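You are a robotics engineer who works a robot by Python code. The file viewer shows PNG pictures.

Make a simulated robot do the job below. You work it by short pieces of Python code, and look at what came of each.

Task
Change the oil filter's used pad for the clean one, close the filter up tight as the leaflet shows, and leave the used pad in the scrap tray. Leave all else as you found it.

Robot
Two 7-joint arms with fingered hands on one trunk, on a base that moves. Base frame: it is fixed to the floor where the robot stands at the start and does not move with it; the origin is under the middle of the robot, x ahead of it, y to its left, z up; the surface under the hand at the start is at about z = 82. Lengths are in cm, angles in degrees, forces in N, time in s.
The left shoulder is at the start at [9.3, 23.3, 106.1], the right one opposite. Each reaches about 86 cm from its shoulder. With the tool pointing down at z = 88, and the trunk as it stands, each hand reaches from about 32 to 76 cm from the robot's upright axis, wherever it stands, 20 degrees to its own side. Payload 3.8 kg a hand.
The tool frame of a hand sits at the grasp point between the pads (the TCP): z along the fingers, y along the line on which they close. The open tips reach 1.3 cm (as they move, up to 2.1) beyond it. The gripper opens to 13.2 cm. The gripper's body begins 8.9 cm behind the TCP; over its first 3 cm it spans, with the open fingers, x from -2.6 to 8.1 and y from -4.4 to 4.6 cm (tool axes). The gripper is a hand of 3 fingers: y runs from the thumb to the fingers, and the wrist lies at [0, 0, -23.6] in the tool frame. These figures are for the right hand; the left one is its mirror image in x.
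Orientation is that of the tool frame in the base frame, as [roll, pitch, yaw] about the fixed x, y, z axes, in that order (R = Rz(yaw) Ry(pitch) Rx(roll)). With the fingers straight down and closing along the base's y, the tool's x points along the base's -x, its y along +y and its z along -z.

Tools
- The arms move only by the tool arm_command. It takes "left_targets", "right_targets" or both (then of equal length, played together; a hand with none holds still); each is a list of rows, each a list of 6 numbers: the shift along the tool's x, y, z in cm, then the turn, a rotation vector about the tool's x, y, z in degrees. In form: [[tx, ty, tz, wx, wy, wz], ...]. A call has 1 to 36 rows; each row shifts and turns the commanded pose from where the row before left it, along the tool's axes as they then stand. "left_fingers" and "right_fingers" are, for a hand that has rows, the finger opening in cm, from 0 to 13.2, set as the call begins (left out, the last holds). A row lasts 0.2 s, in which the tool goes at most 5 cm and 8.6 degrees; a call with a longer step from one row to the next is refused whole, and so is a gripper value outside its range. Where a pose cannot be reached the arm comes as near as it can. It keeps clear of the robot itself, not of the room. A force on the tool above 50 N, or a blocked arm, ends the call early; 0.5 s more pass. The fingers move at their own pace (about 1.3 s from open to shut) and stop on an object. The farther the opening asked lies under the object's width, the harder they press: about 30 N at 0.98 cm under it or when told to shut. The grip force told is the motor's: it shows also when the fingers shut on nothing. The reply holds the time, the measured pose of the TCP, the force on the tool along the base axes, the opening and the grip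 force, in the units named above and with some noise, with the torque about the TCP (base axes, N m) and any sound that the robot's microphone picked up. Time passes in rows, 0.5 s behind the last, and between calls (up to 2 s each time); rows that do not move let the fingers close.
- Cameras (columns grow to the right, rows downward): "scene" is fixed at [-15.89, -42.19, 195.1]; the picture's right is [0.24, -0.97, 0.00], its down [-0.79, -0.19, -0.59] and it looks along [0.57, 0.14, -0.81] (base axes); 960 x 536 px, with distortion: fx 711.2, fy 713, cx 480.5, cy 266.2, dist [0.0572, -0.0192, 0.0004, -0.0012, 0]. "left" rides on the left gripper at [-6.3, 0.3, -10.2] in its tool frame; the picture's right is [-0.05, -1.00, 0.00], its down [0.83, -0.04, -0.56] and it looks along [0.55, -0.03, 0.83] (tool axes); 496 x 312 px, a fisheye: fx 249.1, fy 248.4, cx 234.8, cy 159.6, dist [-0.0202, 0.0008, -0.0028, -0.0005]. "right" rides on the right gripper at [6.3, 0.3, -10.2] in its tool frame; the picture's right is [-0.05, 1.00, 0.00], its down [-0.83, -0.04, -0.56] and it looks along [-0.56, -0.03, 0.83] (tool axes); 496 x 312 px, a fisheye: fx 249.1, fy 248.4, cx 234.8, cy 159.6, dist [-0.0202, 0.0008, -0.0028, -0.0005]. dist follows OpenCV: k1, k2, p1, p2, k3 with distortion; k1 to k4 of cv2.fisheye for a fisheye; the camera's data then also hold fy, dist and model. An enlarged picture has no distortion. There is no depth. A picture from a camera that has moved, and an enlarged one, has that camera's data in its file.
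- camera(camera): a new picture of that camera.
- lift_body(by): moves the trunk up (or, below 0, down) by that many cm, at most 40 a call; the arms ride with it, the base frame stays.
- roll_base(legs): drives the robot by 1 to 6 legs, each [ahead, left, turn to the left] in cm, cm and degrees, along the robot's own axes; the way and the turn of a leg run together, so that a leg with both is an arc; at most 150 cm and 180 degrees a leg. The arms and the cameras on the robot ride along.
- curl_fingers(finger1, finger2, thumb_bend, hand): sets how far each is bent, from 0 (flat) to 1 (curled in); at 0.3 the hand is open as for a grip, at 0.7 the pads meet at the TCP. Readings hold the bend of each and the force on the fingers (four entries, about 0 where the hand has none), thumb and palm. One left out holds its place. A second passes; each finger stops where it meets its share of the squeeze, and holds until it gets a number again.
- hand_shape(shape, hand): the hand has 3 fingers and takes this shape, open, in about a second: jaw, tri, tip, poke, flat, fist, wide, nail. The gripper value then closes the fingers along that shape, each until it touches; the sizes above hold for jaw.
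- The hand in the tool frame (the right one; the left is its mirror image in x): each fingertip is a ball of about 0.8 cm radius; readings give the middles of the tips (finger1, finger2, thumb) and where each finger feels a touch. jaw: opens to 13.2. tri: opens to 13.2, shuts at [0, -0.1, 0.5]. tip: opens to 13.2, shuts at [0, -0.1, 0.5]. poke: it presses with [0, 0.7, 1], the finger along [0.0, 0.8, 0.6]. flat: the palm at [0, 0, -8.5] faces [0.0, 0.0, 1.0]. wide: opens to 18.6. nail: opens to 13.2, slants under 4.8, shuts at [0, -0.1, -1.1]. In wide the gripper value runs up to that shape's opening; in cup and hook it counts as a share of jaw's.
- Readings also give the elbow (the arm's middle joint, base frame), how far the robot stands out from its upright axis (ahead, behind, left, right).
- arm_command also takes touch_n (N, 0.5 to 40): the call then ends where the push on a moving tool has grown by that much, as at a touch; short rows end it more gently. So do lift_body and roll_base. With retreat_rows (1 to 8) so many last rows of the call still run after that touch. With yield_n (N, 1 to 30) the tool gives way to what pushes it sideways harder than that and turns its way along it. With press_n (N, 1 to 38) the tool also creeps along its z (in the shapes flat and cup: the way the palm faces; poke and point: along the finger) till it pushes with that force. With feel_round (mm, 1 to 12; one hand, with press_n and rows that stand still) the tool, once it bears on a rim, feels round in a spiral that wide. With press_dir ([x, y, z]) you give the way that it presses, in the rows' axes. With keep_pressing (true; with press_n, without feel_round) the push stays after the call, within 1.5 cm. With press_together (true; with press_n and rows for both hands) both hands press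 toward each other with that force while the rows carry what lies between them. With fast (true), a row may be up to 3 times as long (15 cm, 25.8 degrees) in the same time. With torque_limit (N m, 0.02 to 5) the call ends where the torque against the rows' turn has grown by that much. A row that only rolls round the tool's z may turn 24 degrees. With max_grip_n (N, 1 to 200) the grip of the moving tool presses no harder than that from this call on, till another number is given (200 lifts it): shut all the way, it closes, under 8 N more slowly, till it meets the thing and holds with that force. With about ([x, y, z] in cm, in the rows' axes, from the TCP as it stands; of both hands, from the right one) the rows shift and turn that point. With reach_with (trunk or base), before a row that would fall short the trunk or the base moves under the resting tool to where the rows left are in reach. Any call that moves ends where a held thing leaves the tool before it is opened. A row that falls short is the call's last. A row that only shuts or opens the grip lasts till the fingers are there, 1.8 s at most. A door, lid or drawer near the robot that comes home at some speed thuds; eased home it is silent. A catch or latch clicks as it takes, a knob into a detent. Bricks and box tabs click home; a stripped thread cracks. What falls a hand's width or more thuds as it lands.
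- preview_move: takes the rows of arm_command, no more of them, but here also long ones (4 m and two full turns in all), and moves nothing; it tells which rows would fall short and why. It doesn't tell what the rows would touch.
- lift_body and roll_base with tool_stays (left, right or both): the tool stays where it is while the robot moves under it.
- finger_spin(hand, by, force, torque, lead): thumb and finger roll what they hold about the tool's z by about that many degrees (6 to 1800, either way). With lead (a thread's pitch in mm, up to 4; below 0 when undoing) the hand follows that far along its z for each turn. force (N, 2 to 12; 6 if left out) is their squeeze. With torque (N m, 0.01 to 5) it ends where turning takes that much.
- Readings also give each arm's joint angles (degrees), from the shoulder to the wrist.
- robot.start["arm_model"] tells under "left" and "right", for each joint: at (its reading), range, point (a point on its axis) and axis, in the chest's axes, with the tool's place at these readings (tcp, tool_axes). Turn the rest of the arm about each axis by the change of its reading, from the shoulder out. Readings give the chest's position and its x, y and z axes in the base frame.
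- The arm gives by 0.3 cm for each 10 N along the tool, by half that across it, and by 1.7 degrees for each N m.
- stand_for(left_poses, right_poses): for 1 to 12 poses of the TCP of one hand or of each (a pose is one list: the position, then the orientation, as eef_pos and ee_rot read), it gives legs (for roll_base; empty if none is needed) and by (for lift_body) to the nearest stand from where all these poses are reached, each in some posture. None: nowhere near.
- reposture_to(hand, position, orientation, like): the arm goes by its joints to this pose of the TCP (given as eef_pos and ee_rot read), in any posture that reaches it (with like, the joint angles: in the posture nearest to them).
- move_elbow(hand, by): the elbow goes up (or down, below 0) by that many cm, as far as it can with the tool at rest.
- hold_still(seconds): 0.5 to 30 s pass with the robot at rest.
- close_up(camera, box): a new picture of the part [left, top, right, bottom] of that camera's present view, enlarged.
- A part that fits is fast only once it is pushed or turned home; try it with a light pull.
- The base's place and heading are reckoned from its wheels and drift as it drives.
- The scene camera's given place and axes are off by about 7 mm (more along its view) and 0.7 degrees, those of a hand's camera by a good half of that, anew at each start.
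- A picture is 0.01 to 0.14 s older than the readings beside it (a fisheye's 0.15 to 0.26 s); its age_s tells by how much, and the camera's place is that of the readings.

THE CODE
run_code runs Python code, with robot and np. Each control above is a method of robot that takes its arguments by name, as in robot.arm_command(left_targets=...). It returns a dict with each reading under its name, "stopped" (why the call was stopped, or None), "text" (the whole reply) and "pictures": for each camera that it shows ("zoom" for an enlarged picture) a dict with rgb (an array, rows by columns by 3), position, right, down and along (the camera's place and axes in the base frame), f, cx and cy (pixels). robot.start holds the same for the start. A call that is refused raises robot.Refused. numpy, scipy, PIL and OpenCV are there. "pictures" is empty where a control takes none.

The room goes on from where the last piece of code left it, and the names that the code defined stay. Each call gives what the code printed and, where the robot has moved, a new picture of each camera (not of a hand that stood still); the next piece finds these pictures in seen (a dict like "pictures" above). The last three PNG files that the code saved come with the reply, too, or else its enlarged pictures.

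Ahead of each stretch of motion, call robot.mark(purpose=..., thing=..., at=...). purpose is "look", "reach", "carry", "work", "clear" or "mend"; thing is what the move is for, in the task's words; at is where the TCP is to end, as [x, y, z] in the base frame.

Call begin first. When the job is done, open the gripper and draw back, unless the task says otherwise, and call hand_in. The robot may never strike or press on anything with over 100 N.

Request:
begin()

```text
The code runs in /workdir/runs/start0.
time: 0.0
left_eef_pos: [51.4, 3.85, 102.76]
left_ee_rot: [179.9, 0.0, -179.8]
left_force: [-0.3, -1.0, 0.6]
left_torque: [0.02, -0.03, 0.01]
left_finger_gap: 13.18
left_gripper_force: 0.1
left_shape: jaw
left_bend: [0.3, 0.3, 0.3]
left_finger forces: [0.0, 0.0, 0.0, 0.0, 0.0, 0.0]
left_fingertips: [[-1.14, 7.4, 0.48], [1.17, 7.35, 0.49], [0.06, -7.5, 0.39]]
left_joint angles: [133.7, 46.0, -68.1, 82.7, -72.5, 106.3, -19.6]
left_elbow: [39.53, 29.77, 117.13]
right_eef_pos: [38.87, -32.6, 106.65]
right_ee_rot: [-180.0, 0.1, 179.9]
right_force: [0.0, -0.1, -1.0]
right_torque: [-0.02, 0.0, 0.0]
right_finger_gap: 13.19
right_gripper_force: 0.1
right_shape: jaw
right_bend: [0.3, 0.3, 0.3]
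right_finger forces: [0.0, 0.1, 0.0, 0.0, 0.1, 0.0]
right_fingertips: [[1.23, 7.4, 0.5], [-1.1, 7.41, 0.49], [0.0, -7.49, 0.38]]
right_joint angles: [28.5, 129.8, 25.7, 106.1, -47.2, 97.7, 126.8]
right_elbow: [14.02, -48.3, 124.16]
trunk travel left (down, up): [-35.0, 13.2]
robot x, y, heading: [-0.01, -0.12, -0.0]
stands out: [60.0, 28.0, 36.4, 56.3]
chest position: [4.66, 0.0, 104.94]
chest axes: [[0.874, 0.0, -0.4859], [0.0, 1.0, 0.0], [0.4859, 0.0, 0.874]]
at 0 s; pictures: scene, right, left
```

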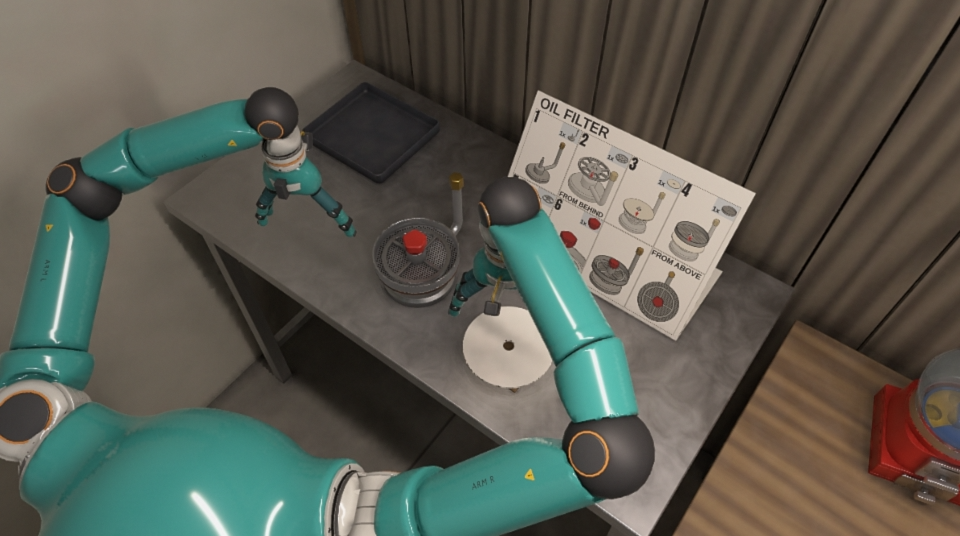

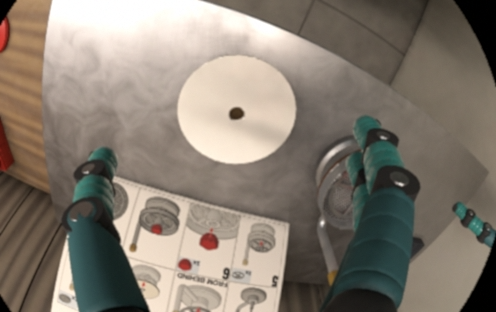

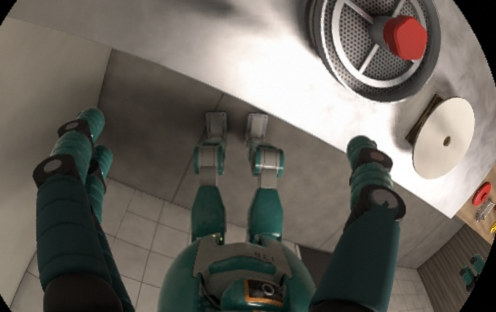

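```python
from PIL import Image
import cv2
def save(p,name):
    Image.fromarray(np.asarray(p['rgb']).astype(np.uint8)).save(name)
r=robot.close_up(camera='scene',box=[500,80,760,345]); save(r['pictures']['zoom'],'a.png'); print(r['text'])
r=robot.close_up(camera='scene',box=[350,160,490,320]); save(r['pictures']['zoom'],'b.png')
r=robot.close_up(camera='scene',box=[440,280,580,410]); save(r['pictures']['zoom'],'c.png')
print(robot.start.keys())
print({k:(v if k!='rgb' else v.shape) for k,v in robot.start['pictures']['scene'].items()})
print({k:(v if k!='rgb' else v.shape) for k,v in r['pictures']['zoom'].items()})
print(robot.start['arm_model'])
```

```text
2.04 times; it has an f, cx and cy of its own
dict_keys(['stopped', 'text', 'time', 'left_eef_pos', 'left_ee_rot', 'left_force', 'left_torque', 'left_finger_gap', 'left_gripper_force', 'left_shape', 'left_bend', 'left_finger forces', 'left_fingertips', 'left_joint angles', 'left_elbow', 'right_eef_pos', 'right_ee_rot', 'right_force', 'right_torque', 'right_finger_gap', 'right_gripper_force', 'right_shape', 'right_bend', 'right_finger forces', 'right_fingertips', 'right_joint angles', 'right_elbow', 'trunk travel left (down, up)', 'robot x, y, heading', 'stands out', 'chest position', 'chest axes', 'pictures', 'arm_model'])
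{'position': array([-15.89, -42.19, 195.1 ]), 'right': array([ 0.2366, -0.9716,  0.    ]), 'down': array([-0.7869, -0.1916, -0.5865]), 'along': array([ 0.5699,  0.1388, -0.8099]), 'f': 711.2, 'cx': 480.5, 'cy': 266.2, 'fy': 713.0, 'dist': array([ 0.0572, -0.0192,  0.0004, -0.0012,  0.    ]), 'model': 'radial', 'age_s': 0.112, 'rgb': (536, 960, 3)}
{'position': array([-15.89, -42.19, 195.1 ]), 'right': array([ 0.2366, -0.9716,  0.    ]), 'down': array([-0.7869, -0.1916, -0.5865]), 'along': array([ 0.5699,  0.1388, -0.8099]), 'f': 2956.6, 'cx': 357.3, 'cy': -57.4, 'age_s': 0.112, 'rgb': (538, 960, 3)}
{'left': {'at': [133.67, 46.01, -68.06, 82.67, -72.49, 106.31, -19.59], 'range': [[-66.0, 170.0], [-23.0, 147.0], [-147.0, 147.0], [2.0, 144.0], [-164.0, 164.0], [-115.0, 115.0], [-172.0, 172.0]], 'point': [[2.0, 17.39, 0.0], [3.48, 23.27, 3.29], [9.6, 26.0, 10.26], [24.1, 29.56, 27.45], [27.32, 22.13, 33.27], [30.27, 3.84, 41.42], [32.94, 3.84, 36.61]], 'axis': [[0.0, -0.9553, -0.2955], [-0.6905, -0.2138, 0.691], [-0.6337, -0.2818, -0.7204], [0.7708, -0.1512, -0.6189], [-0.1458, 0.9038, -0.4024], [0.8234, 0.3363, 0.4571], [-0.4855, 0.0002, 0.8743]], 'slides': [False, False, False, False, False, False, False], 'tcp': [41.75, 3.84, 20.75], 'tool_axes': [[-0.8743, -0.0011, -0.4855], [-0.0008, 1.0, -0.0007], [0.4855, -0.0002, -0.8743]]}, 'right': {'at': [28.45, 129.79, 25.74, 106.07, -47.24, 97.72, 126.77], 'range': [[-66.0, 170.0], [-23.0, 147.0], [-147.0, 147.0], [2.0, 144.0], [-164.0, 164.0], [-115.0, 115.0], [-172.0, 172.0]], 'point': [[2.0, -17.39, 0.0], [2.97, -24.22, 0.24], [1.2, -31.78, 6.0], [-1.15, -48.28, 21.5], [4.8, -44.55, 28.58], [17.51, -32.57, 38.8], [20.2, -32.57, 34.0]], 'axis': [[0.0, -0.9553, 0.2955], [-0.8792, -0.1408, -0.4552], [-0.1831, -0.7821, 0.5956],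 [-0.7781, 0.4856, 0.3985], [0.6281, 0.5918, 0.5053], [-0.5212, 0.8021, -0.2915], [0.4882, 0.0, -0.8728]], 'slides': [False, False, False, False, False, False, False], 'tcp': [29.05, -32.57, 18.18], 'tool_axes': [[-0.8728, 0.0019, -0.4882], [0.0016, 1.0, 0.0009], [0.4882, 0.0, -0.8728]]}}
at 0 s; pictures: a.png, b.png, c.png
```

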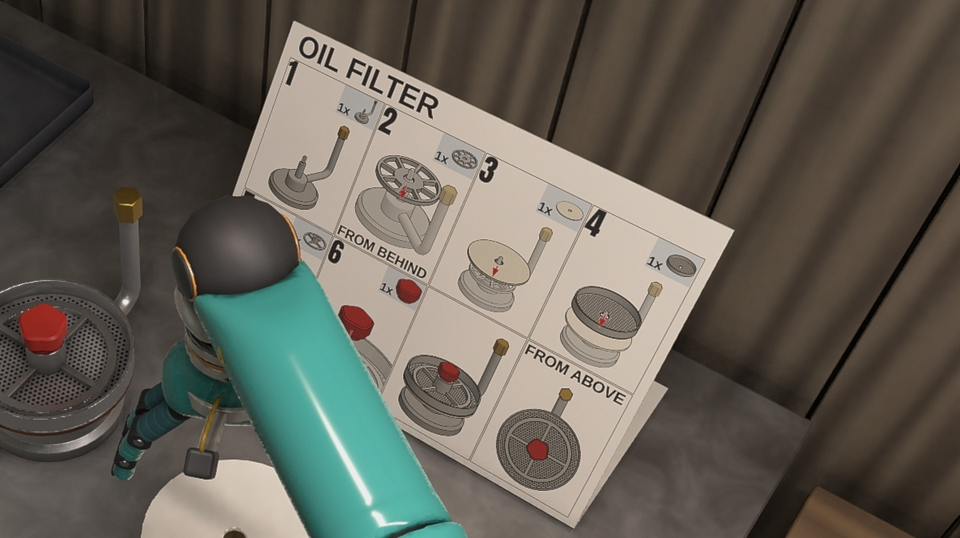

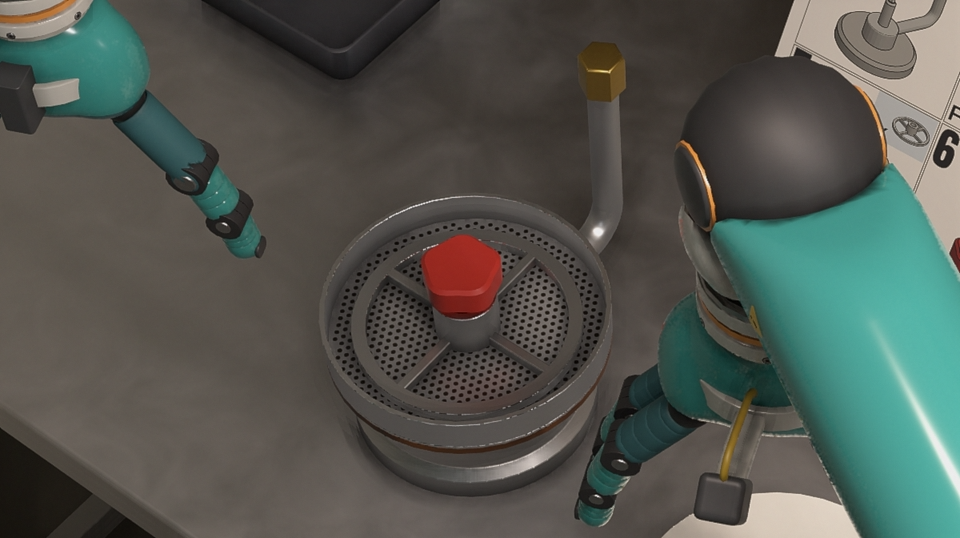

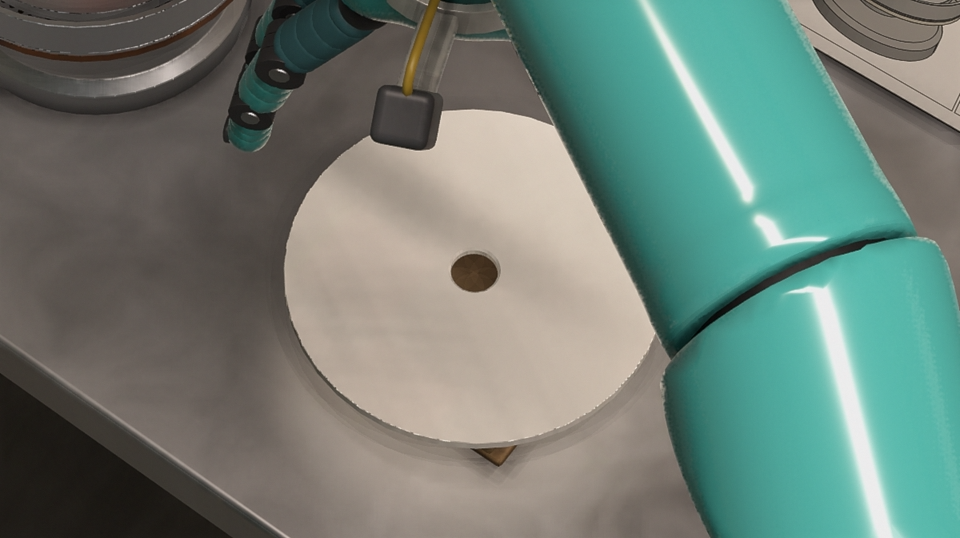

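```python
r=robot.close_up(camera='scene',box=[515,105,675,225]); save(r['pictures']['zoom'],'a.png')
r=robot.close_up(camera='scene',box=[595,160,755,265]); save(r['pictures']['zoom'],'b.png')
r=robot.close_up(camera='right',box=[100,180,320,312]); Image.fromarray(r['pictures']['zoom']['rgb'][::-1,::-1]).save('c.png')
```

```text
at 0 s; pictures: a.png, b.png, c.png
```

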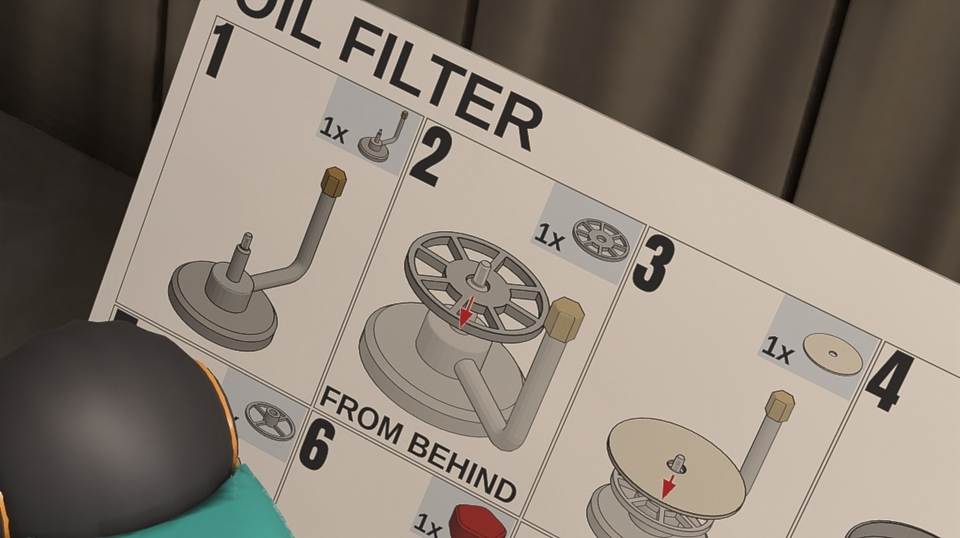

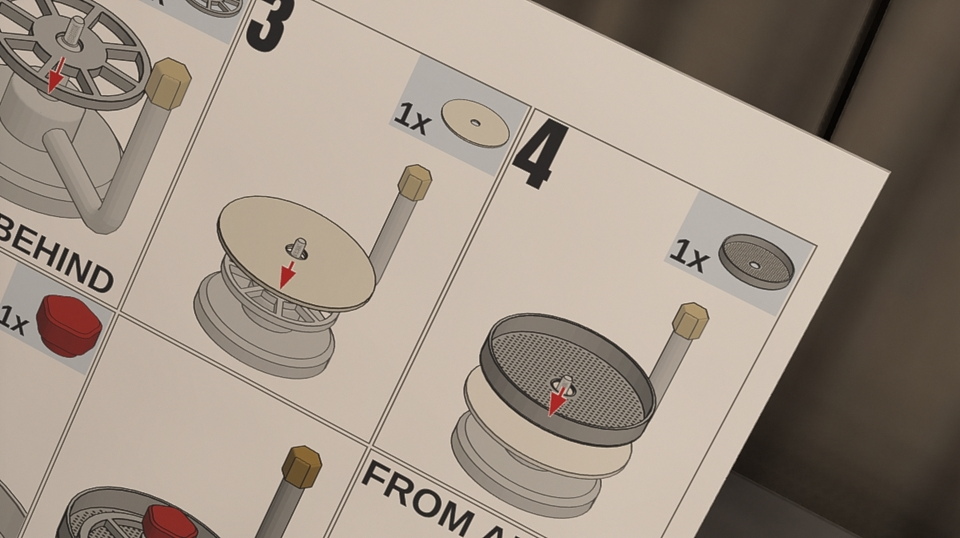

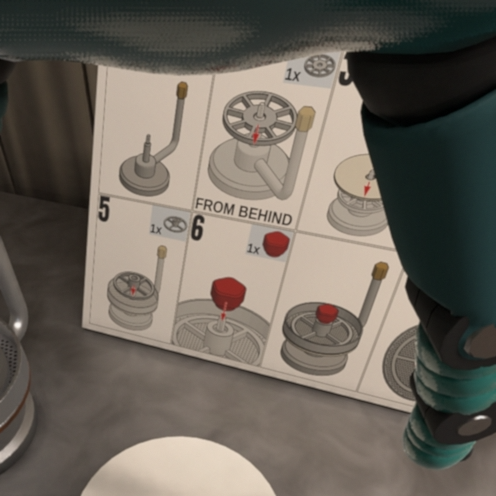

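```python
r=robot.close_up(camera='left',box=[290,0,496,190]); save(r['pictures']['zoom'],'a.png')
r=robot.close_up(camera='right',box=[290,110,440,300]); save(r['pictures']['zoom'],'b.png')
r=robot.close_up(camera='scene',box=[550,200,720,340]); save(r['pictures']['zoom'],'c.png')
```

```text
at 0 s; pictures: a.png, b.png, c.png
```

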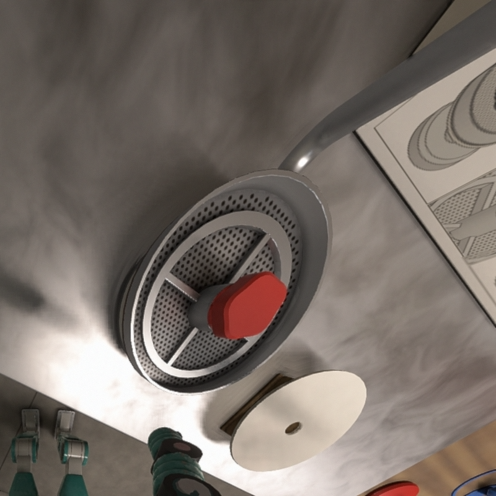

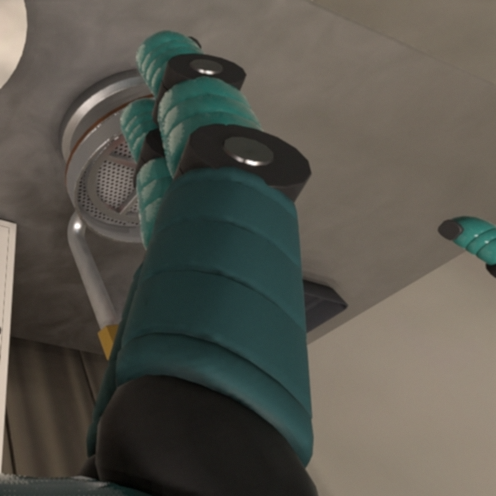

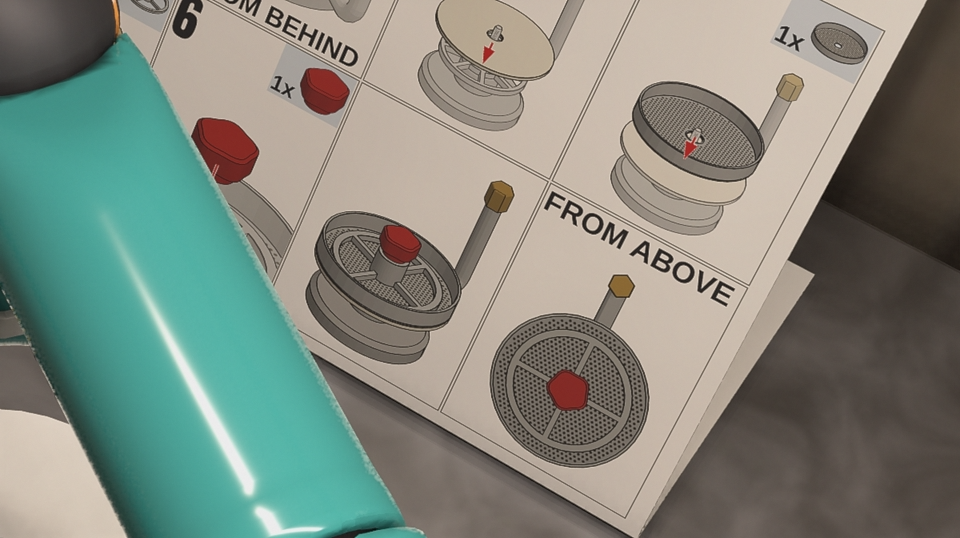

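```python
from scipy.spatial.transform import Rotation as Rot
np.set_printoptions(precision=2,suppress=True,linewidth=150)
def ray(p,u,v):
    f=p['f']; fy=p.get('fy',f)
    K=np.array([[f,0,p['cx']],[0,fy,p['cy']],[0,0,1.]])
    pt=np.array([[[u,v]]],float)
    m=p.get('model')
    if m is None: x,y=(u-p['cx'])/f,(v-p['cy'])/fy
    elif 'fish' in m: x,y=cv2.fisheye.undistortPoints(pt,K,np.array(p['dist'],float))[0,0]
    else: x,y=cv2.undistortPoints(pt,K,np.array(p['dist'],float))[0,0]
    d=x*np.array(p['right'])+y*np.array(p['down'])+np.array(p['along'])
    return np.array(p['position'],float),d/np.linalg.norm(d)
def atz(p,u,v,z):
    o,d=ray(p,u,v); return o+d*(z-o[2])/d[2]
def proj(p,X):
    X=np.atleast_2d(np.array(X,float))-np.array(p['position'])
    C=np.stack([X@np.array(p['right']),X@np.array(p['down']),X@np.array(p['along'])],1)
    f=p['f']; fy=p.get('fy',f)
    K=np.array([[f,0,p['cx']],[0,fy,p['cy']],[0,0,1.]])
    m=p.get('model')
    if m is None: return np.stack([f*C[:,0]/C[:,2]+p['cx'],fy*C[:,1]/C[:,2]+p['cy']],1)
    if 'fish' in m:
        r=np.hypot(C[:,0],C[:,1]); th=np.arctan2(r,C[:,2]); k=p['dist']
        td=th*(1+k[0]*th**2+k[1]*th**4+k[2]*th**6+k[3]*th**8)
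        return np.stack([f*td*C[:,0]/r+p['cx'],fy*td*C[:,1]/r+p['cy']],1)
    return cv2.projectPoints(C,np.zeros(3),np.zeros(3),K,np.array(p['dist'],float))[0][:,0]
def tri(rs):
    A=np.zeros((3,3));b=np.zeros(3)
    for o,d in rs:
        M=np.eye(3)-np.outer(d,d);A+=M;b+=M@o
    X=np.linalg.solve(A,b)
    return X,[float(np.linalg.norm((np.eye(3)-np.outer(d,d))@(X-o))) for o,d in rs]
def zoom(cam,box,name=None):
    r=robot.close_up(camera=cam,box=box); p=r['pictures']['zoom']
    if name: save(p,name)
    return p
S0=robot.start['pictures']
zs=zoom('scene',[335,195,495,315],'a.png')
zl=zoom('left',[300,0,450,110],'b.png')
zl2=zoom('left',[390,80,496,190],'c.png')
for k in S0: print(k,{a:(v if a!='rgb' else v.shape) for a,v in S0[k].items()})
print({a:(v if a!='rgb' else v.shape) for a,v in zl.items()})
```

```text
scene {'position': array([-15.89, -42.19, 195.1 ]), 'right': array([ 0.24, -0.97,  0.  ]), 'down': array([-0.79, -0.19, -0.59]), 'along': array([ 0.57,  0.14, -0.81]), 'f': 711.2, 'cx': 480.5, 'cy': 266.2, 'fy': 713.0, 'dist': array([ 0.06, -0.02,  0.  , -0.  ,  0.  ]), 'model': 'radial', 'age_s': 0.112, 'rgb': (536, 960, 3)}
right {'position': array([ 32.65, -32.3 , 116.85]), 'right': array([0.05, 1.  , 0.  ]), 'down': array([ 0.83, -0.05,  0.56]), 'along': array([ 0.56, -0.03, -0.83]), 'f': 249.1, 'cx': 234.8, 'cy': 159.6, 'fy': 248.4, 'dist': array([-0.02,  0.  , -0.  , -0.  ]), 'model': 'fisheye', 'age_s': 0.19, 'rgb': (312, 496, 3)}
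left {'position': array([ 57.51,   4.11, 112.87]), 'right': array([ 0.05, -1.  ,  0.  ]), 'down': array([-0.83, -0.04,  0.56]), 'along': array([-0.56, -0.03, -0.83]), 'f': 249.1, 'cx': 234.8, 'cy': 159.6, 'fy': 248.4, 'dist': array([-0.02,  0.  , -0.  , -0.  ]), 'model': 'fisheye', 'age_s': 0.243, 'rgb': (312, 496, 3)}
{'position': array([ 57.51,   4.11, 112.87]), 'right': array([ 0.05, -1.  ,  0.  ]), 'down': array([-0.83, -0.04,  0.56]), 'along': array([-0.56, -0.03, -0.83]), 'f': 369.0, 'cx': -100.7, 'cy': 507.9, 'age_s': 0.243, 'rgb': (496, 496, 3)}
at 0 s; pictures: a.png, b.png, c.png
```

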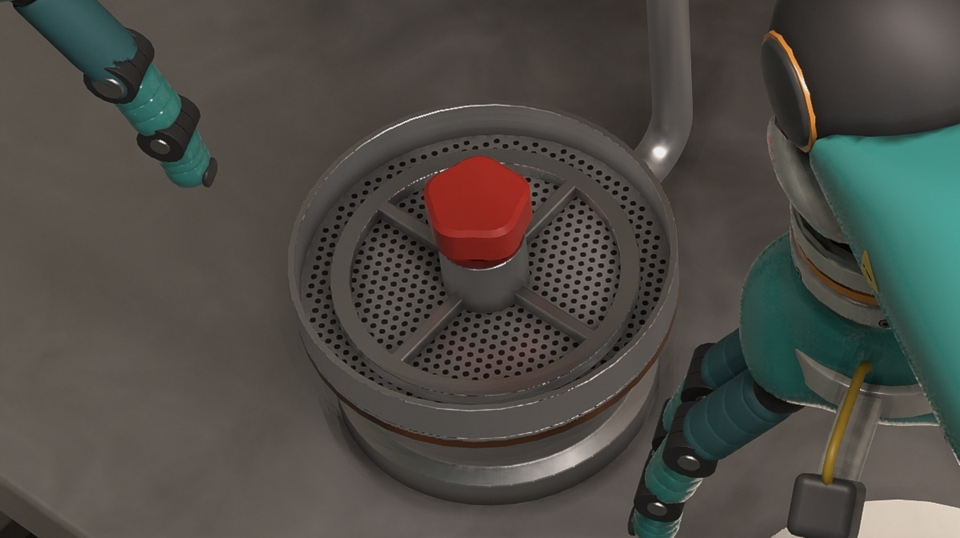

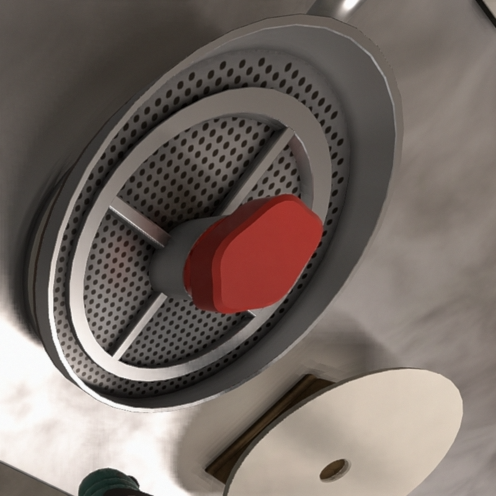

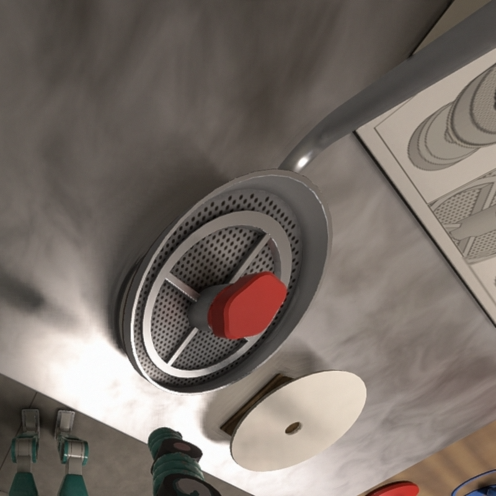

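```python
print('knob top',tri([ray(zs,478,194),ray(zl,271,253)]))
print('pad hole',tri([ray(S0['scene'],508.7,345.3),ray(S0['right'],236.3,113.3),ray(zl,335,469)]))
print('pad hole s-r',tri([ray(S0['scene'],508.7,345.3),ray(S0['right'],236.3,113.3)]))
print('pad hole l-r',tri([ray(S0['right'],236.3,113.3),ray(zl,335,469)]))
print('spoke ends',tri([ray(zs,385,207),ray(zl,291,131)]), tri([ray(zs,385,207),ray(zl,112,202)]),tri([ray(zs,401,358),ray(zl,112,202)]),tri([ray(zs,401,358),ray(zl,116,357)]),tri([ray(zs,573,187),ray(zl,291,131)]))
from scipy.optimize import least_squares
def fitcirc(obs,x0,fixz=None):
    # obs: list of (pic, pts); circle horizontal
    def res(x):
        c=x[:2]; z=x[2] if fixz is None else fixz; r=x[3]
        out=[]
        for p,pts in obs:
            for u,v in pts:
                X=atz(p,u,v,z); out.append(np.linalg.norm(X[:2]-c)-r)
        out.append(1e-4*(x[2]-x0[2]))
        return out
    s=least_squares(res,x0); return s.x,np.abs(s.fun).max()
rim_s=[(289,262),(305,205),(360,143),(430,111),(490,104),(560,113),(630,153),(668,205),(678,250),(660,320),(600,378),(540,402),(480,410),(400,394),(330,346),(298,300)]
rim_l=[(310,15),(360,28),(390,70),(402,130),(390,205),(350,285),(290,350),(215,399),(150,412),(95,402),(60,370),(46,310),(55,250),(85,175),(130,110),(200,54),(260,23)]
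print(fitcirc([(zs,rim_s),(zl,rim_l)],[45,-15,92,7]))
for z in (88,90,92,94): print(z,fitcirc([(zs,rim_s)],[45,-15,z,7],z),fitcirc([(zl,rim_l)],[45,-15,z,7],z))
```

```text
knob top (array([ 58.65, -11.79,  93.74]), [0.009331303667380995, 0.009331303667374105])
pad hole (array([ 45.47, -32.5 ,  86.14]), [0.16779197394208578, 0.40722930629161014, 0.25652275755340603])
pad hole s-r (array([ 45.52, -32.57,  86.28]), [0.2836955414484689, 0.28369554144847303])
pad hole l-r (array([ 45.5 , -32.61,  86.1 ]), [0.32600658575793157, 0.32600658575793656])
spoke ends (array([60.11, -8.74, 93.47]), [2.4205343557408523, 2.420534355740859]) (array([60.64, -6.64, 88.74]), [0.09905940750443486, 0.0990594075044508]) (array([59.92, -8.38, 81.7 ]), [1.8899597834186705, 1.8899597834186599]) (array([53.36, -9.65, 88.76]), [0.0923282144971962, 0.09232821449719295]) (array([ 63.61, -14.06,  88.69]), [0.06460619342797629, 0.06460619342797942])
(array([ 58.39, -11.79,  90.17,   7.96]), np.float64(0.4081311103106353))
88 (array([ 60.03, -11.25,  88.  ,   8.08]), np.float64(0.23124488288186207)) (array([ 58.36, -13.21,  88.  ,   8.78]), np.float64(0.2053423420189162))
90 (array([ 58.61, -11.83,  90.  ,   7.93]), np.float64(0.22692655340871237)) (array([ 58.3 , -11.82,  90.  ,   8.08]), np.float64(0.18882908525562314))
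92 (array([ 57.2 , -12.41,  92.  ,   7.78]), np.float64(0.22260823624721127)) (array([ 58.23, -10.43,  92.  ,   7.37]), np.float64(0.17231584187617255))
94 (array([ 55.78, -12.99,  94.  ,   7.63]), np.float64(0.2182899265348679)) (array([58.16, -9.03, 94.  ,  6.67]), np.float64(0.15580257325330038))
at 0 s; pictures: none, as the robot has not moved
```

```python
sc=S0['scene']
for n,uv in dict(tabL=(166,203),tabB=(355,60),tabR=(793,288),tabF=(650,534),trayL=(303,131),trayB=(365,83),trayR=(440,125),trayF=(380,180),leafR=(677,340),leafR2=(720,270),wood=(513.3,392)).items():
    print(n,atz(sc,*uv,82),atz(sc,*uv,84))
zt=zoom('scene',[290,70,480,200],'a.png')
zk=zoom('scene',[390,222,440,268],'b.png')
zp=zoom('right',[165,45,305,175],'c.png')
print({a:(v if a!='rgb' else v.shape) for a,v in zk.items()})
```

```text
tabL [63.97 44.31 82.  ] [62.56 42.78 84.  ]
tabB [117.18  22.02  82.  ] [114.83  20.88  84.  ]
tabR [ 72.83 -81.85  82.  ] [ 71.26 -81.15  84.  ]
tabF [ 20.78 -60.    82.  ] [ 20.13 -59.69  84.  ]
trayL [90.79 25.07 82.  ] [88.9  23.89 84.  ]
trayB [109.7   16.87  82.  ] [107.48  15.83  84.  ]
trayR [100.13  -4.41  82.  ] [98.08 -5.08 84.  ]
trayF [80.74  3.54 82.  ] [79.03  2.73 84.  ]
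leafR [ 56.09 -61.47  82.  ] [ 54.82 -61.13  84.  ]
leafR2 [ 73.85 -68.31  82.  ] [ 72.26 -67.85  84.  ]
wood [ 38.88 -34.72  82.  ] [ 37.91 -34.85  84.  ]
{'position': array([-15.89, -42.19, 195.1 ]), 'right': array([ 0.24, -0.97,  0.  ]), 'down': array([-0.79, -0.19, -0.59]), 'along': array([ 0.57,  0.14, -0.81]), 'f': 8342.6, 'cx': 1247.3, 'cy': 516.9, 'age_s': 0.112, 'rgb': (538, 960, 3)}
at 0 s; pictures: a.png, b.png, c.png
```

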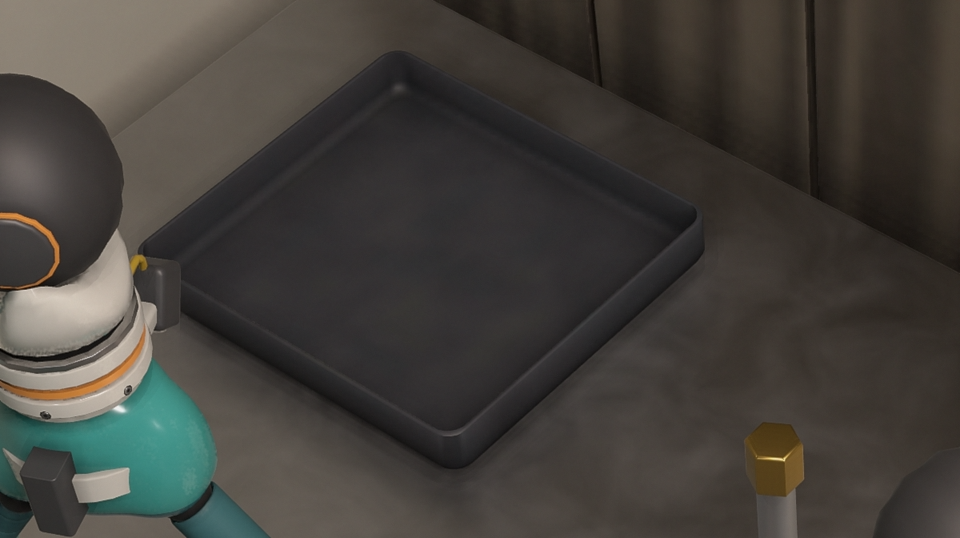

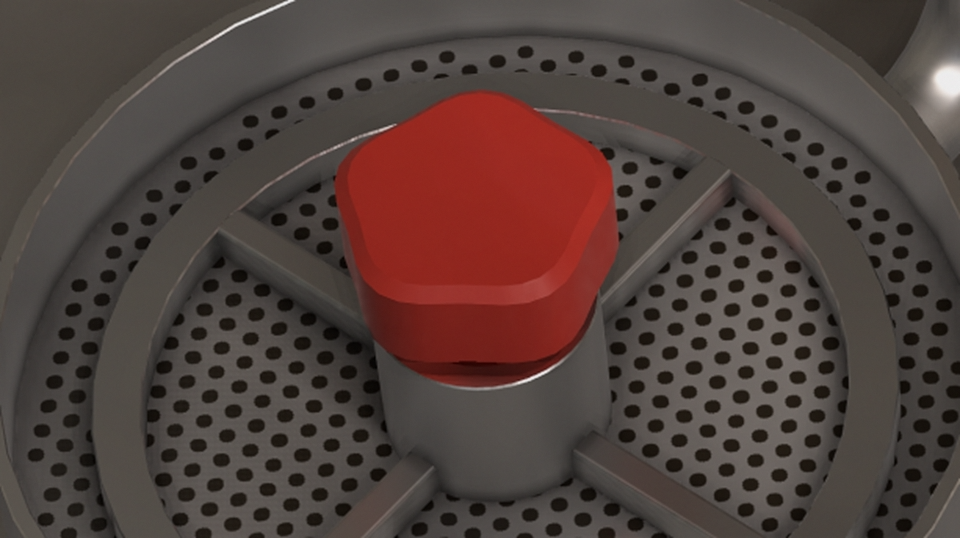

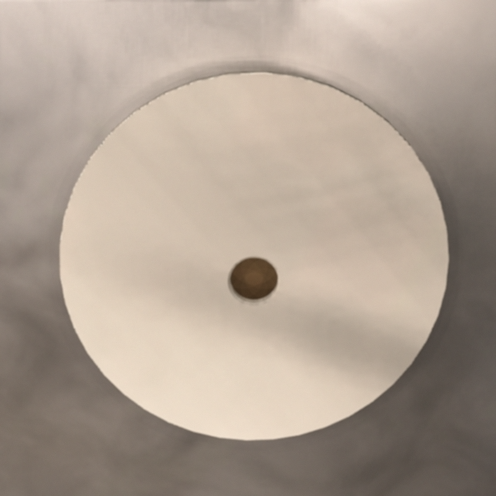

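```python
C=np.array([58.6,-11.8])
for uv in [(480,92),(612,172),(551,295),(394,300),(336,180)]:
    X=atz(zk,*uv,93.6); d=X[:2]-C; print(X,np.linalg.norm(d),np.degrees(np.arctan2(d[1],d[0])))
print('top centre',atz(zk,475,206,93.7))
# heights along the front of the axis
def zat(p,u,v,r,C=C):
    o,d=ray(p,u,v)
    a=d[0]**2+d[1]**2;b=2*((o[:2]-C)@d[:2]);c=((o[:2]-C)**2).sum()-r*r
    t=(-b-np.sqrt(b*b-4*a*c))/(2*a); return o+t*d
print('knob front top',zat(zk,470,303,1.78),'bottom',zat(zk,470,362,1.78))
print('hub top front',zat(zk,490,388,1.75),'hub bottom',zat(zk,495,498,1.75))
print('hub sides',atz(zk,378,360,90),atz(zk,607,350,90),np.linalg.norm(atz(zk,378,360,90)-atz(zk,607,350,90)))
print('pan top front',zat(zs,480,411,8.0),'pan bottom',zat(zs,480,440,8.0),'pad bottom',zat(zs,480,447,8.0))
print('base',atz(zs,480,503,82),atz(zs,340,400,82),atz(zs,660,380,82))
pad_r=[(253,71),(60,255),(448,255),(253,440),(116,125),(392,125),(113,385),(393,385)]
for z in (85.5,86.2): print(fitcirc([(zp,pad_r)],[45,-32,z,8],z), np.linalg.norm(atz(zp,229,279,z)-atz(zp,278,279,z)))
print('tray',[atz(zt,*uv,84) for uv in [(398,49),(702,212),(452,436),(138,247)]],atz(zt,456,467,82))
print('pipe',tri([ray(sc,456.7,181),ray(S0['right'],331,274)]),tri([ray(zs,659,153),ray(zl2,302,163)]))
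```

```text
[ 60.65 -11.23  93.6 ] 2.1282549137918902 15.506302593164035
[ 59.61 -13.68  93.6 ] 2.1314593226589826 -61.665049273926364
[ 57.09 -13.44  93.6 ] 2.2316812574428653 -132.71633071165536
[ 56.42 -11.13  93.6 ] 2.275535473917387 162.91774778562075
[58.45 -9.57 93.6 ] 2.2345877305571062 93.85683660934302
top centre [ 58.4  -11.84  93.7 ]
knob front top [ 56.86 -12.19  93.29] bottom [ 56.84 -12.08  91.78]
hub top front [ 56.93 -12.32  91.07] hub bottom [ 56.89 -12.19  88.17]
hub sides [ 57.79 -10.14  90.  ] [ 58.83 -13.59  90.  ] 3.607773462964074
pan top front [ 50.89 -13.93  90.04] pan bottom [ 50.85 -13.78  87.97] pad bottom [ 50.84 -13.74  87.46]
base [ 51.52 -13.11  82.  ] [55.12 -5.77 82.  ] [ 59.38 -18.84  82.  ]
(array([ 46.24, -32.72,  85.5 ,   8.24]), np.float64(0.06761838298710998)) 2.0827971708831994
(array([ 45.93, -32.71,  86.2 ,   8.06]), np.float64(0.06610856216619432)) 2.036291332936848
tray [array([107.94,  15.94,  84.  ]), array([99.09, -4.52, 84.  ]), array([80.13,  3.42, 84.  ]), array([89.29, 24.22, 84.  ])] [79.84  3.35 82.  ]
pipe (array([ 72.33, -16.58,  95.89]), [0.49199308044334916, 0.4919930804433461]) (array([ 68.64, -16.4 ,  85.59]), [0.07326196447479814, 0.07326196447483517])
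at 0 s; pictures: none, as the robot has not moved
```

```python
def atplane(p,u,v,P0,nrm):
    o,d=ray(p,u,v); nrm=np.array(nrm,float); return o+d*((np.array(P0)-o)@nrm)/(d@nrm)
zh=zoom('scene',[235,130,395,250],'a.png')
zq=zoom('scene',[410,160,530,250],'b.png')
zw=zoom('right',[270,150,380,312],'c.png')
for z in (94,96,98,100,102): print(z,atz(sc,456.7,177,z))
```

```text
94 [ 74.75 -15.4   94.  ]
96 [ 72.95 -15.93  96.  ]
98 [ 71.16 -16.46  98.  ]
100 [ 69.37 -16.99 100.  ]
102 [ 67.57 -17.52 102.  ]
at 0 s; pictures: a.png, b.png, c.png
```

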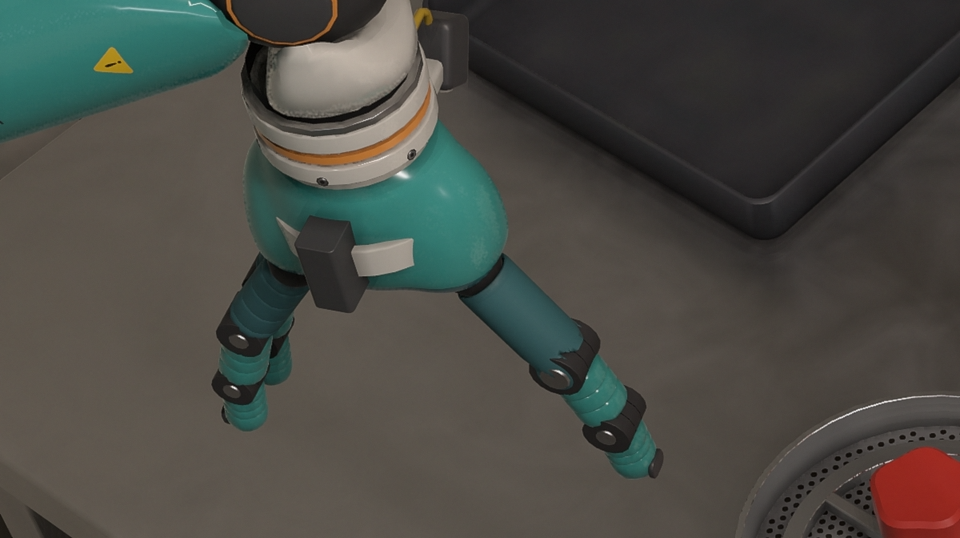

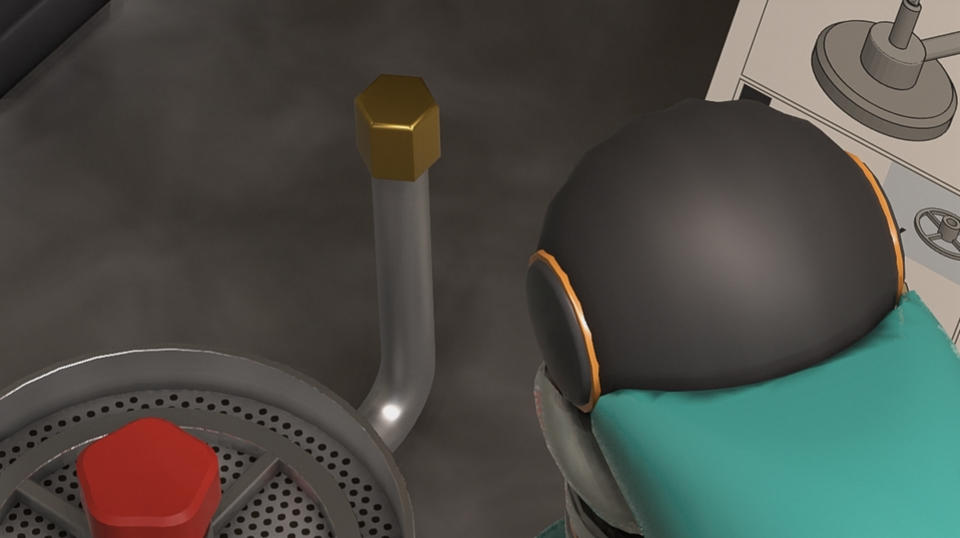

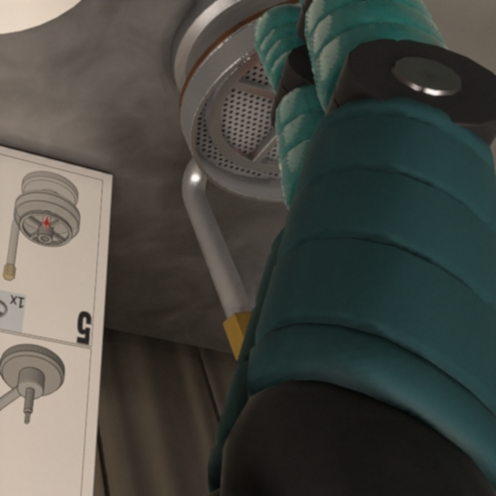

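```python
def lineplane(p,a,b):
    o,d1=ray(p,*a);_,d2=ray(p,*b); n=np.cross(d1,d2); return o,n/np.linalg.norm(n)
o,n=lineplane(zw,(195,203),(237,312))
for uv in [(400,170),(403,260),(407,350)]:
    print(atplane(zq,*uv,o,n))
o,n=lineplane(zl2,(350,115),(490,30))
for uv in [(400,170),(403,260),(407,350)]:
    print('l',atplane(zq,*uv,o,n))
print('nut top',atplane(zq,397,100,[70,0,0],[1,0,0]), 'pipe d',np.linalg.norm(atz(zq,374,200,95)-atz(zq,431,200,95)),np.linalg.norm(atz(zq,355,105,99)-atz(zq,440,108,99)))
T=np.array([51.4,3.85,102.76])
for uv,x in [((556,379),-1.2),((607,437),-1.05),((634,455),0),((238,341),-2.25),((232,392),-2.15),((247,411),-1.2)]:
    print(atplane(zh,*uv,T+[x,0,0],[1,0,0])-T)
```

```text
[ 78.22 -14.27  86.71]
[ 78.58 -14.14  81.61]
[ 78.57 -14.16  76.69]
l [ 69.77 -16.78  96.44]
l [ 69.87 -16.73  92.06]
l [ 70.   -16.7   87.43]
nut top [ 70.   -16.7   99.33] pipe d 1.7835849967455495 2.6034374704674805
[-1.2  -5.52  4.51]
[-1.05 -6.89  1.45]
[-0.   -7.2  -0.78]
[-2.25  6.24  4.54]
[-2.15  7.41  1.23]
[-1.2   7.85 -1.12]
at 0 s; pictures: none, as the robot has not moved
```

```python
AM=robot.start['arm_model']
def fk(hand,q):
    m=AM[hand]; R=np.eye(3); t=np.zeros(3); pts=[]
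    for i in range(7):
        a=np.array(m['axis'][i]);a=a/np.linalg.norm(a); p=np.array(m['point'][i])
        pts.append(R@p+t)
        Ri=Rot.from_rotvec(a*np.radians(q[i]-m['at'][i])).as_matrix()
        t=R@(p-Ri@p)+t; R=R@Ri
    return R@np.array(m['tcp'])+t, R@np.array(m['tool_axes']).T, pts
def Rz(a): return Rot.from_euler('z',a,degrees=True).as_matrix()
def eul(R): return Rot.from_matrix(R).as_euler('xyz',degrees=True)
def Rof(e): return Rot.from_euler('xyz',e,degrees=True).as_matrix()
R0=Rof([180,0,180])
def down(yaw): return Rz(yaw)@R0
st=robot.start
cp=np.array(st['chest position']); CA=np.array(st['chest axes']).T
for h in ('left','right'):
    p,R,pts=fk(h,st[h+'_joint angles']); print(cp+CA@p,eul(CA@R),cp+CA@pts[3])
def ik(hand,P,R,q0,cp,CA):
    m=AM[hand]; rg=np.array(m['range']); q=np.array(q0,float)
    def res(q):
        p,Rr,_=fk(hand,q)
        return np.r_[(cp+CA@p-P),20*Rot.from_matrix((CA@Rr)@R.T).as_rotvec(),0.002*(q-q0),0.05*np.maximum(0,np.abs(q-rg.mean(1))-(rg[:,1]-rg[:,0])/2+15)]
    s=least_squares(res,np.clip(q,rg[:,0]+1,rg[:,1]-1),bounds=(rg[:,0],rg[:,1]))
    return s.x,np.linalg.norm(s.fun[:6]),cp+CA@fk(hand,s.x)[2][3]
nv=np.array([np.cos(np.radians(-22.5)),np.sin(np.radians(-22.5)),0]); tv=np.array([-nv[1],nv[0],0])
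def NT(n,t,z): return n*nv+t*tv+np.array([0,0,z])
def toNT(X): return np.array([X@nv,X@tv,X[2]])
def tool(zdir,ydir):
    z=np.array(zdir,float);z/=np.linalg.norm(z); y=np.array(ydir,float); y-=z*(y@z); y/=np.linalg.norm(y)
    return np.stack([np.cross(y,z),y,z],1)
def dirv(az,el): return np.array([np.cos(np.radians(az))*np.cos(np.radians(el)),np.sin(np.radians(az))*np.cos(np.radians(el)),np.sin(np.radians(el))])
B=NT(16,14,0); cp2=B+Rz(-22.5)@cp; CA2=Rz(-22.5)@CA
print(B)
qL=st['left_joint angles']; qR=st['right_joint angles']
for nm,P,R in [('knob',[58.5,-11.8,93],down(0)),('knobup',[58.5,-11.8,100],down(0)),('pad',[58.5,-11.8,88],down(-22.5)),('tray',[93.5,9.8,83],down(-22.5)),('tray45',[93.5,9.8,83],down(22.5)),('park',NT(55,50,84),down(-22.5)),('park2',NT(52,30,84),down(-22.5))]:
    q,e,el=ik('left',np.array(P),R,qL,cp2,CA2); print(nm,q.round(),round(e,2),toNT(el))
for sgn in (1,-1):
  for az in (67.5,50):
    R=tool(dirv(az,-35),sgn*dirv(az+90,0))
    q,e,el=ik('right',np.array([69.9,-16.7,94]),R,qR,cp2,CA2); print('pipe',sgn,az,q.round(),round(e,2),toNT(el),R[:,0])
q,e,el=ik('right',np.array([45.7,-32.6,86]),down(-22.5),qR,cp2,CA2); print('clean',q.round(),round(e,2),toNT(el))
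q,e,el=ik('right',np.array([58.5,-11.8,95]),down(-22.5),qR,cp2,CA2); print('cleanF',q.round(),round(e,2),toNT(el))
L=S0['left']
print('feet',atz(L,215,113,3),'knee',atz(L,210,150,40),atz(L,210,150,30),'chest',atplane(L,245,237,[0,0,0],[0,1,0]),ray(L,245,237))
print('leaf',atz(sc,677,340,82)@nv,[ (z,toNT(atz(sc,538,92,z)),toNT(atz(sc,755,193,z))) for z in (100,104,108)])
print(robot.stand_for(left_poses=[[58.5,-11.8,93,180,0,180],[93.5,9.8,83,180,0,157.5]],right_poses=[[45.7,-32.6,86,180,0,157.5],[58.5,-11.8,95,180,0,157.5]])['text'])
```

```text
[ 51.23   3.83 102.79] [ 179.97    0.   -179.98] [ 39.06  29.55 117.23]
[ 38.87 -32.55 106.71] [179.98   0.14 179.88] [ 14.09 -48.28 124.3 ]
[20.14  6.81  0.  ]
knob [129.  41. -73. 103. -75.  93.  24.] 0.0 [ 56.43  41.21 114.13]
knobup [137.  41. -71.  97. -68.  98.  21.] 0.0 [ 55.15  40.7  118.22]
pad [123.  39. -73. 105. -81.  92.   3.] 0.0 [ 57.17  41.33 110.38]
tray [111.  59. -77.  55. -85.  89. -69.] 0.0 [ 53.81  52.83 107.07]
tray45 [112.  59. -78.  55. -84.  88. -24.] 0.0 [ 53.81  52.81 107.22]
park [112. 109. -87. 129. -80.  77. -46.] 0.0 [ 31.94  68.07 113.66]
park2 [ 92.  68. -49. 137. -87. 100.   0.] 0.07 [ 49.18  59.24 102.18]
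pipe 1 67.5 [-57. 147.  87.  90. -26.  44.  21.] 1.2 [ 47.24 -28.25 112.3 ] [-0.22 -0.53 -0.82]
pipe 1 50 [-52. 144.  81. 101. -41.  26.  48.] 0.06 [ 45.97 -29.24 114.06] [-0.37 -0.44 -0.82]
pipe -1 67.5 [-40. 147.  60.  94.   8.  37. 172.] 3.12 [ 46.15 -27.45 116.86] [0.22 0.53 0.82]
pipe -1 50 [-30. 147.  50. 106.  22.  18. 172.] 1.94 [ 44.77 -27.05 119.85] [0.37 0.44 0.82]
clean [ -6. 132.  34. 127. -66.  64. 144.] 0.0 [ 36.7  -33.19 121.8 ]
cleanF [-37. 147.  90. 116. -65.  71. 166.] 6.79 [ 45.41 -26.63 119.29]
feet [10.4  10.82  3.  ] knee [12.34 10.08 40.  ] [ 6.14 10.9  30.  ] chest [19.15  0.   82.46] (array([ 57.51,   4.11, 112.87]), array([-0.78, -0.08, -0.62]))
leaf 75.3483536614387 [(100, array([ 98.44,  11.64, 100.  ]), array([ 98.62, -34.19, 100.  ])), (104, array([ 94.36,   9.25, 104.  ]), array([ 94.54, -34.65, 104.  ])), (108, array([ 90.28,   6.87, 108.  ]), array([ 90.45, -35.1 , 108.  ]))]
legs: [[30.0, 0.0, 0.0], [0.0, 0.0, -30.0]]
by: 0.0
at 0 s; pictures: scene
```

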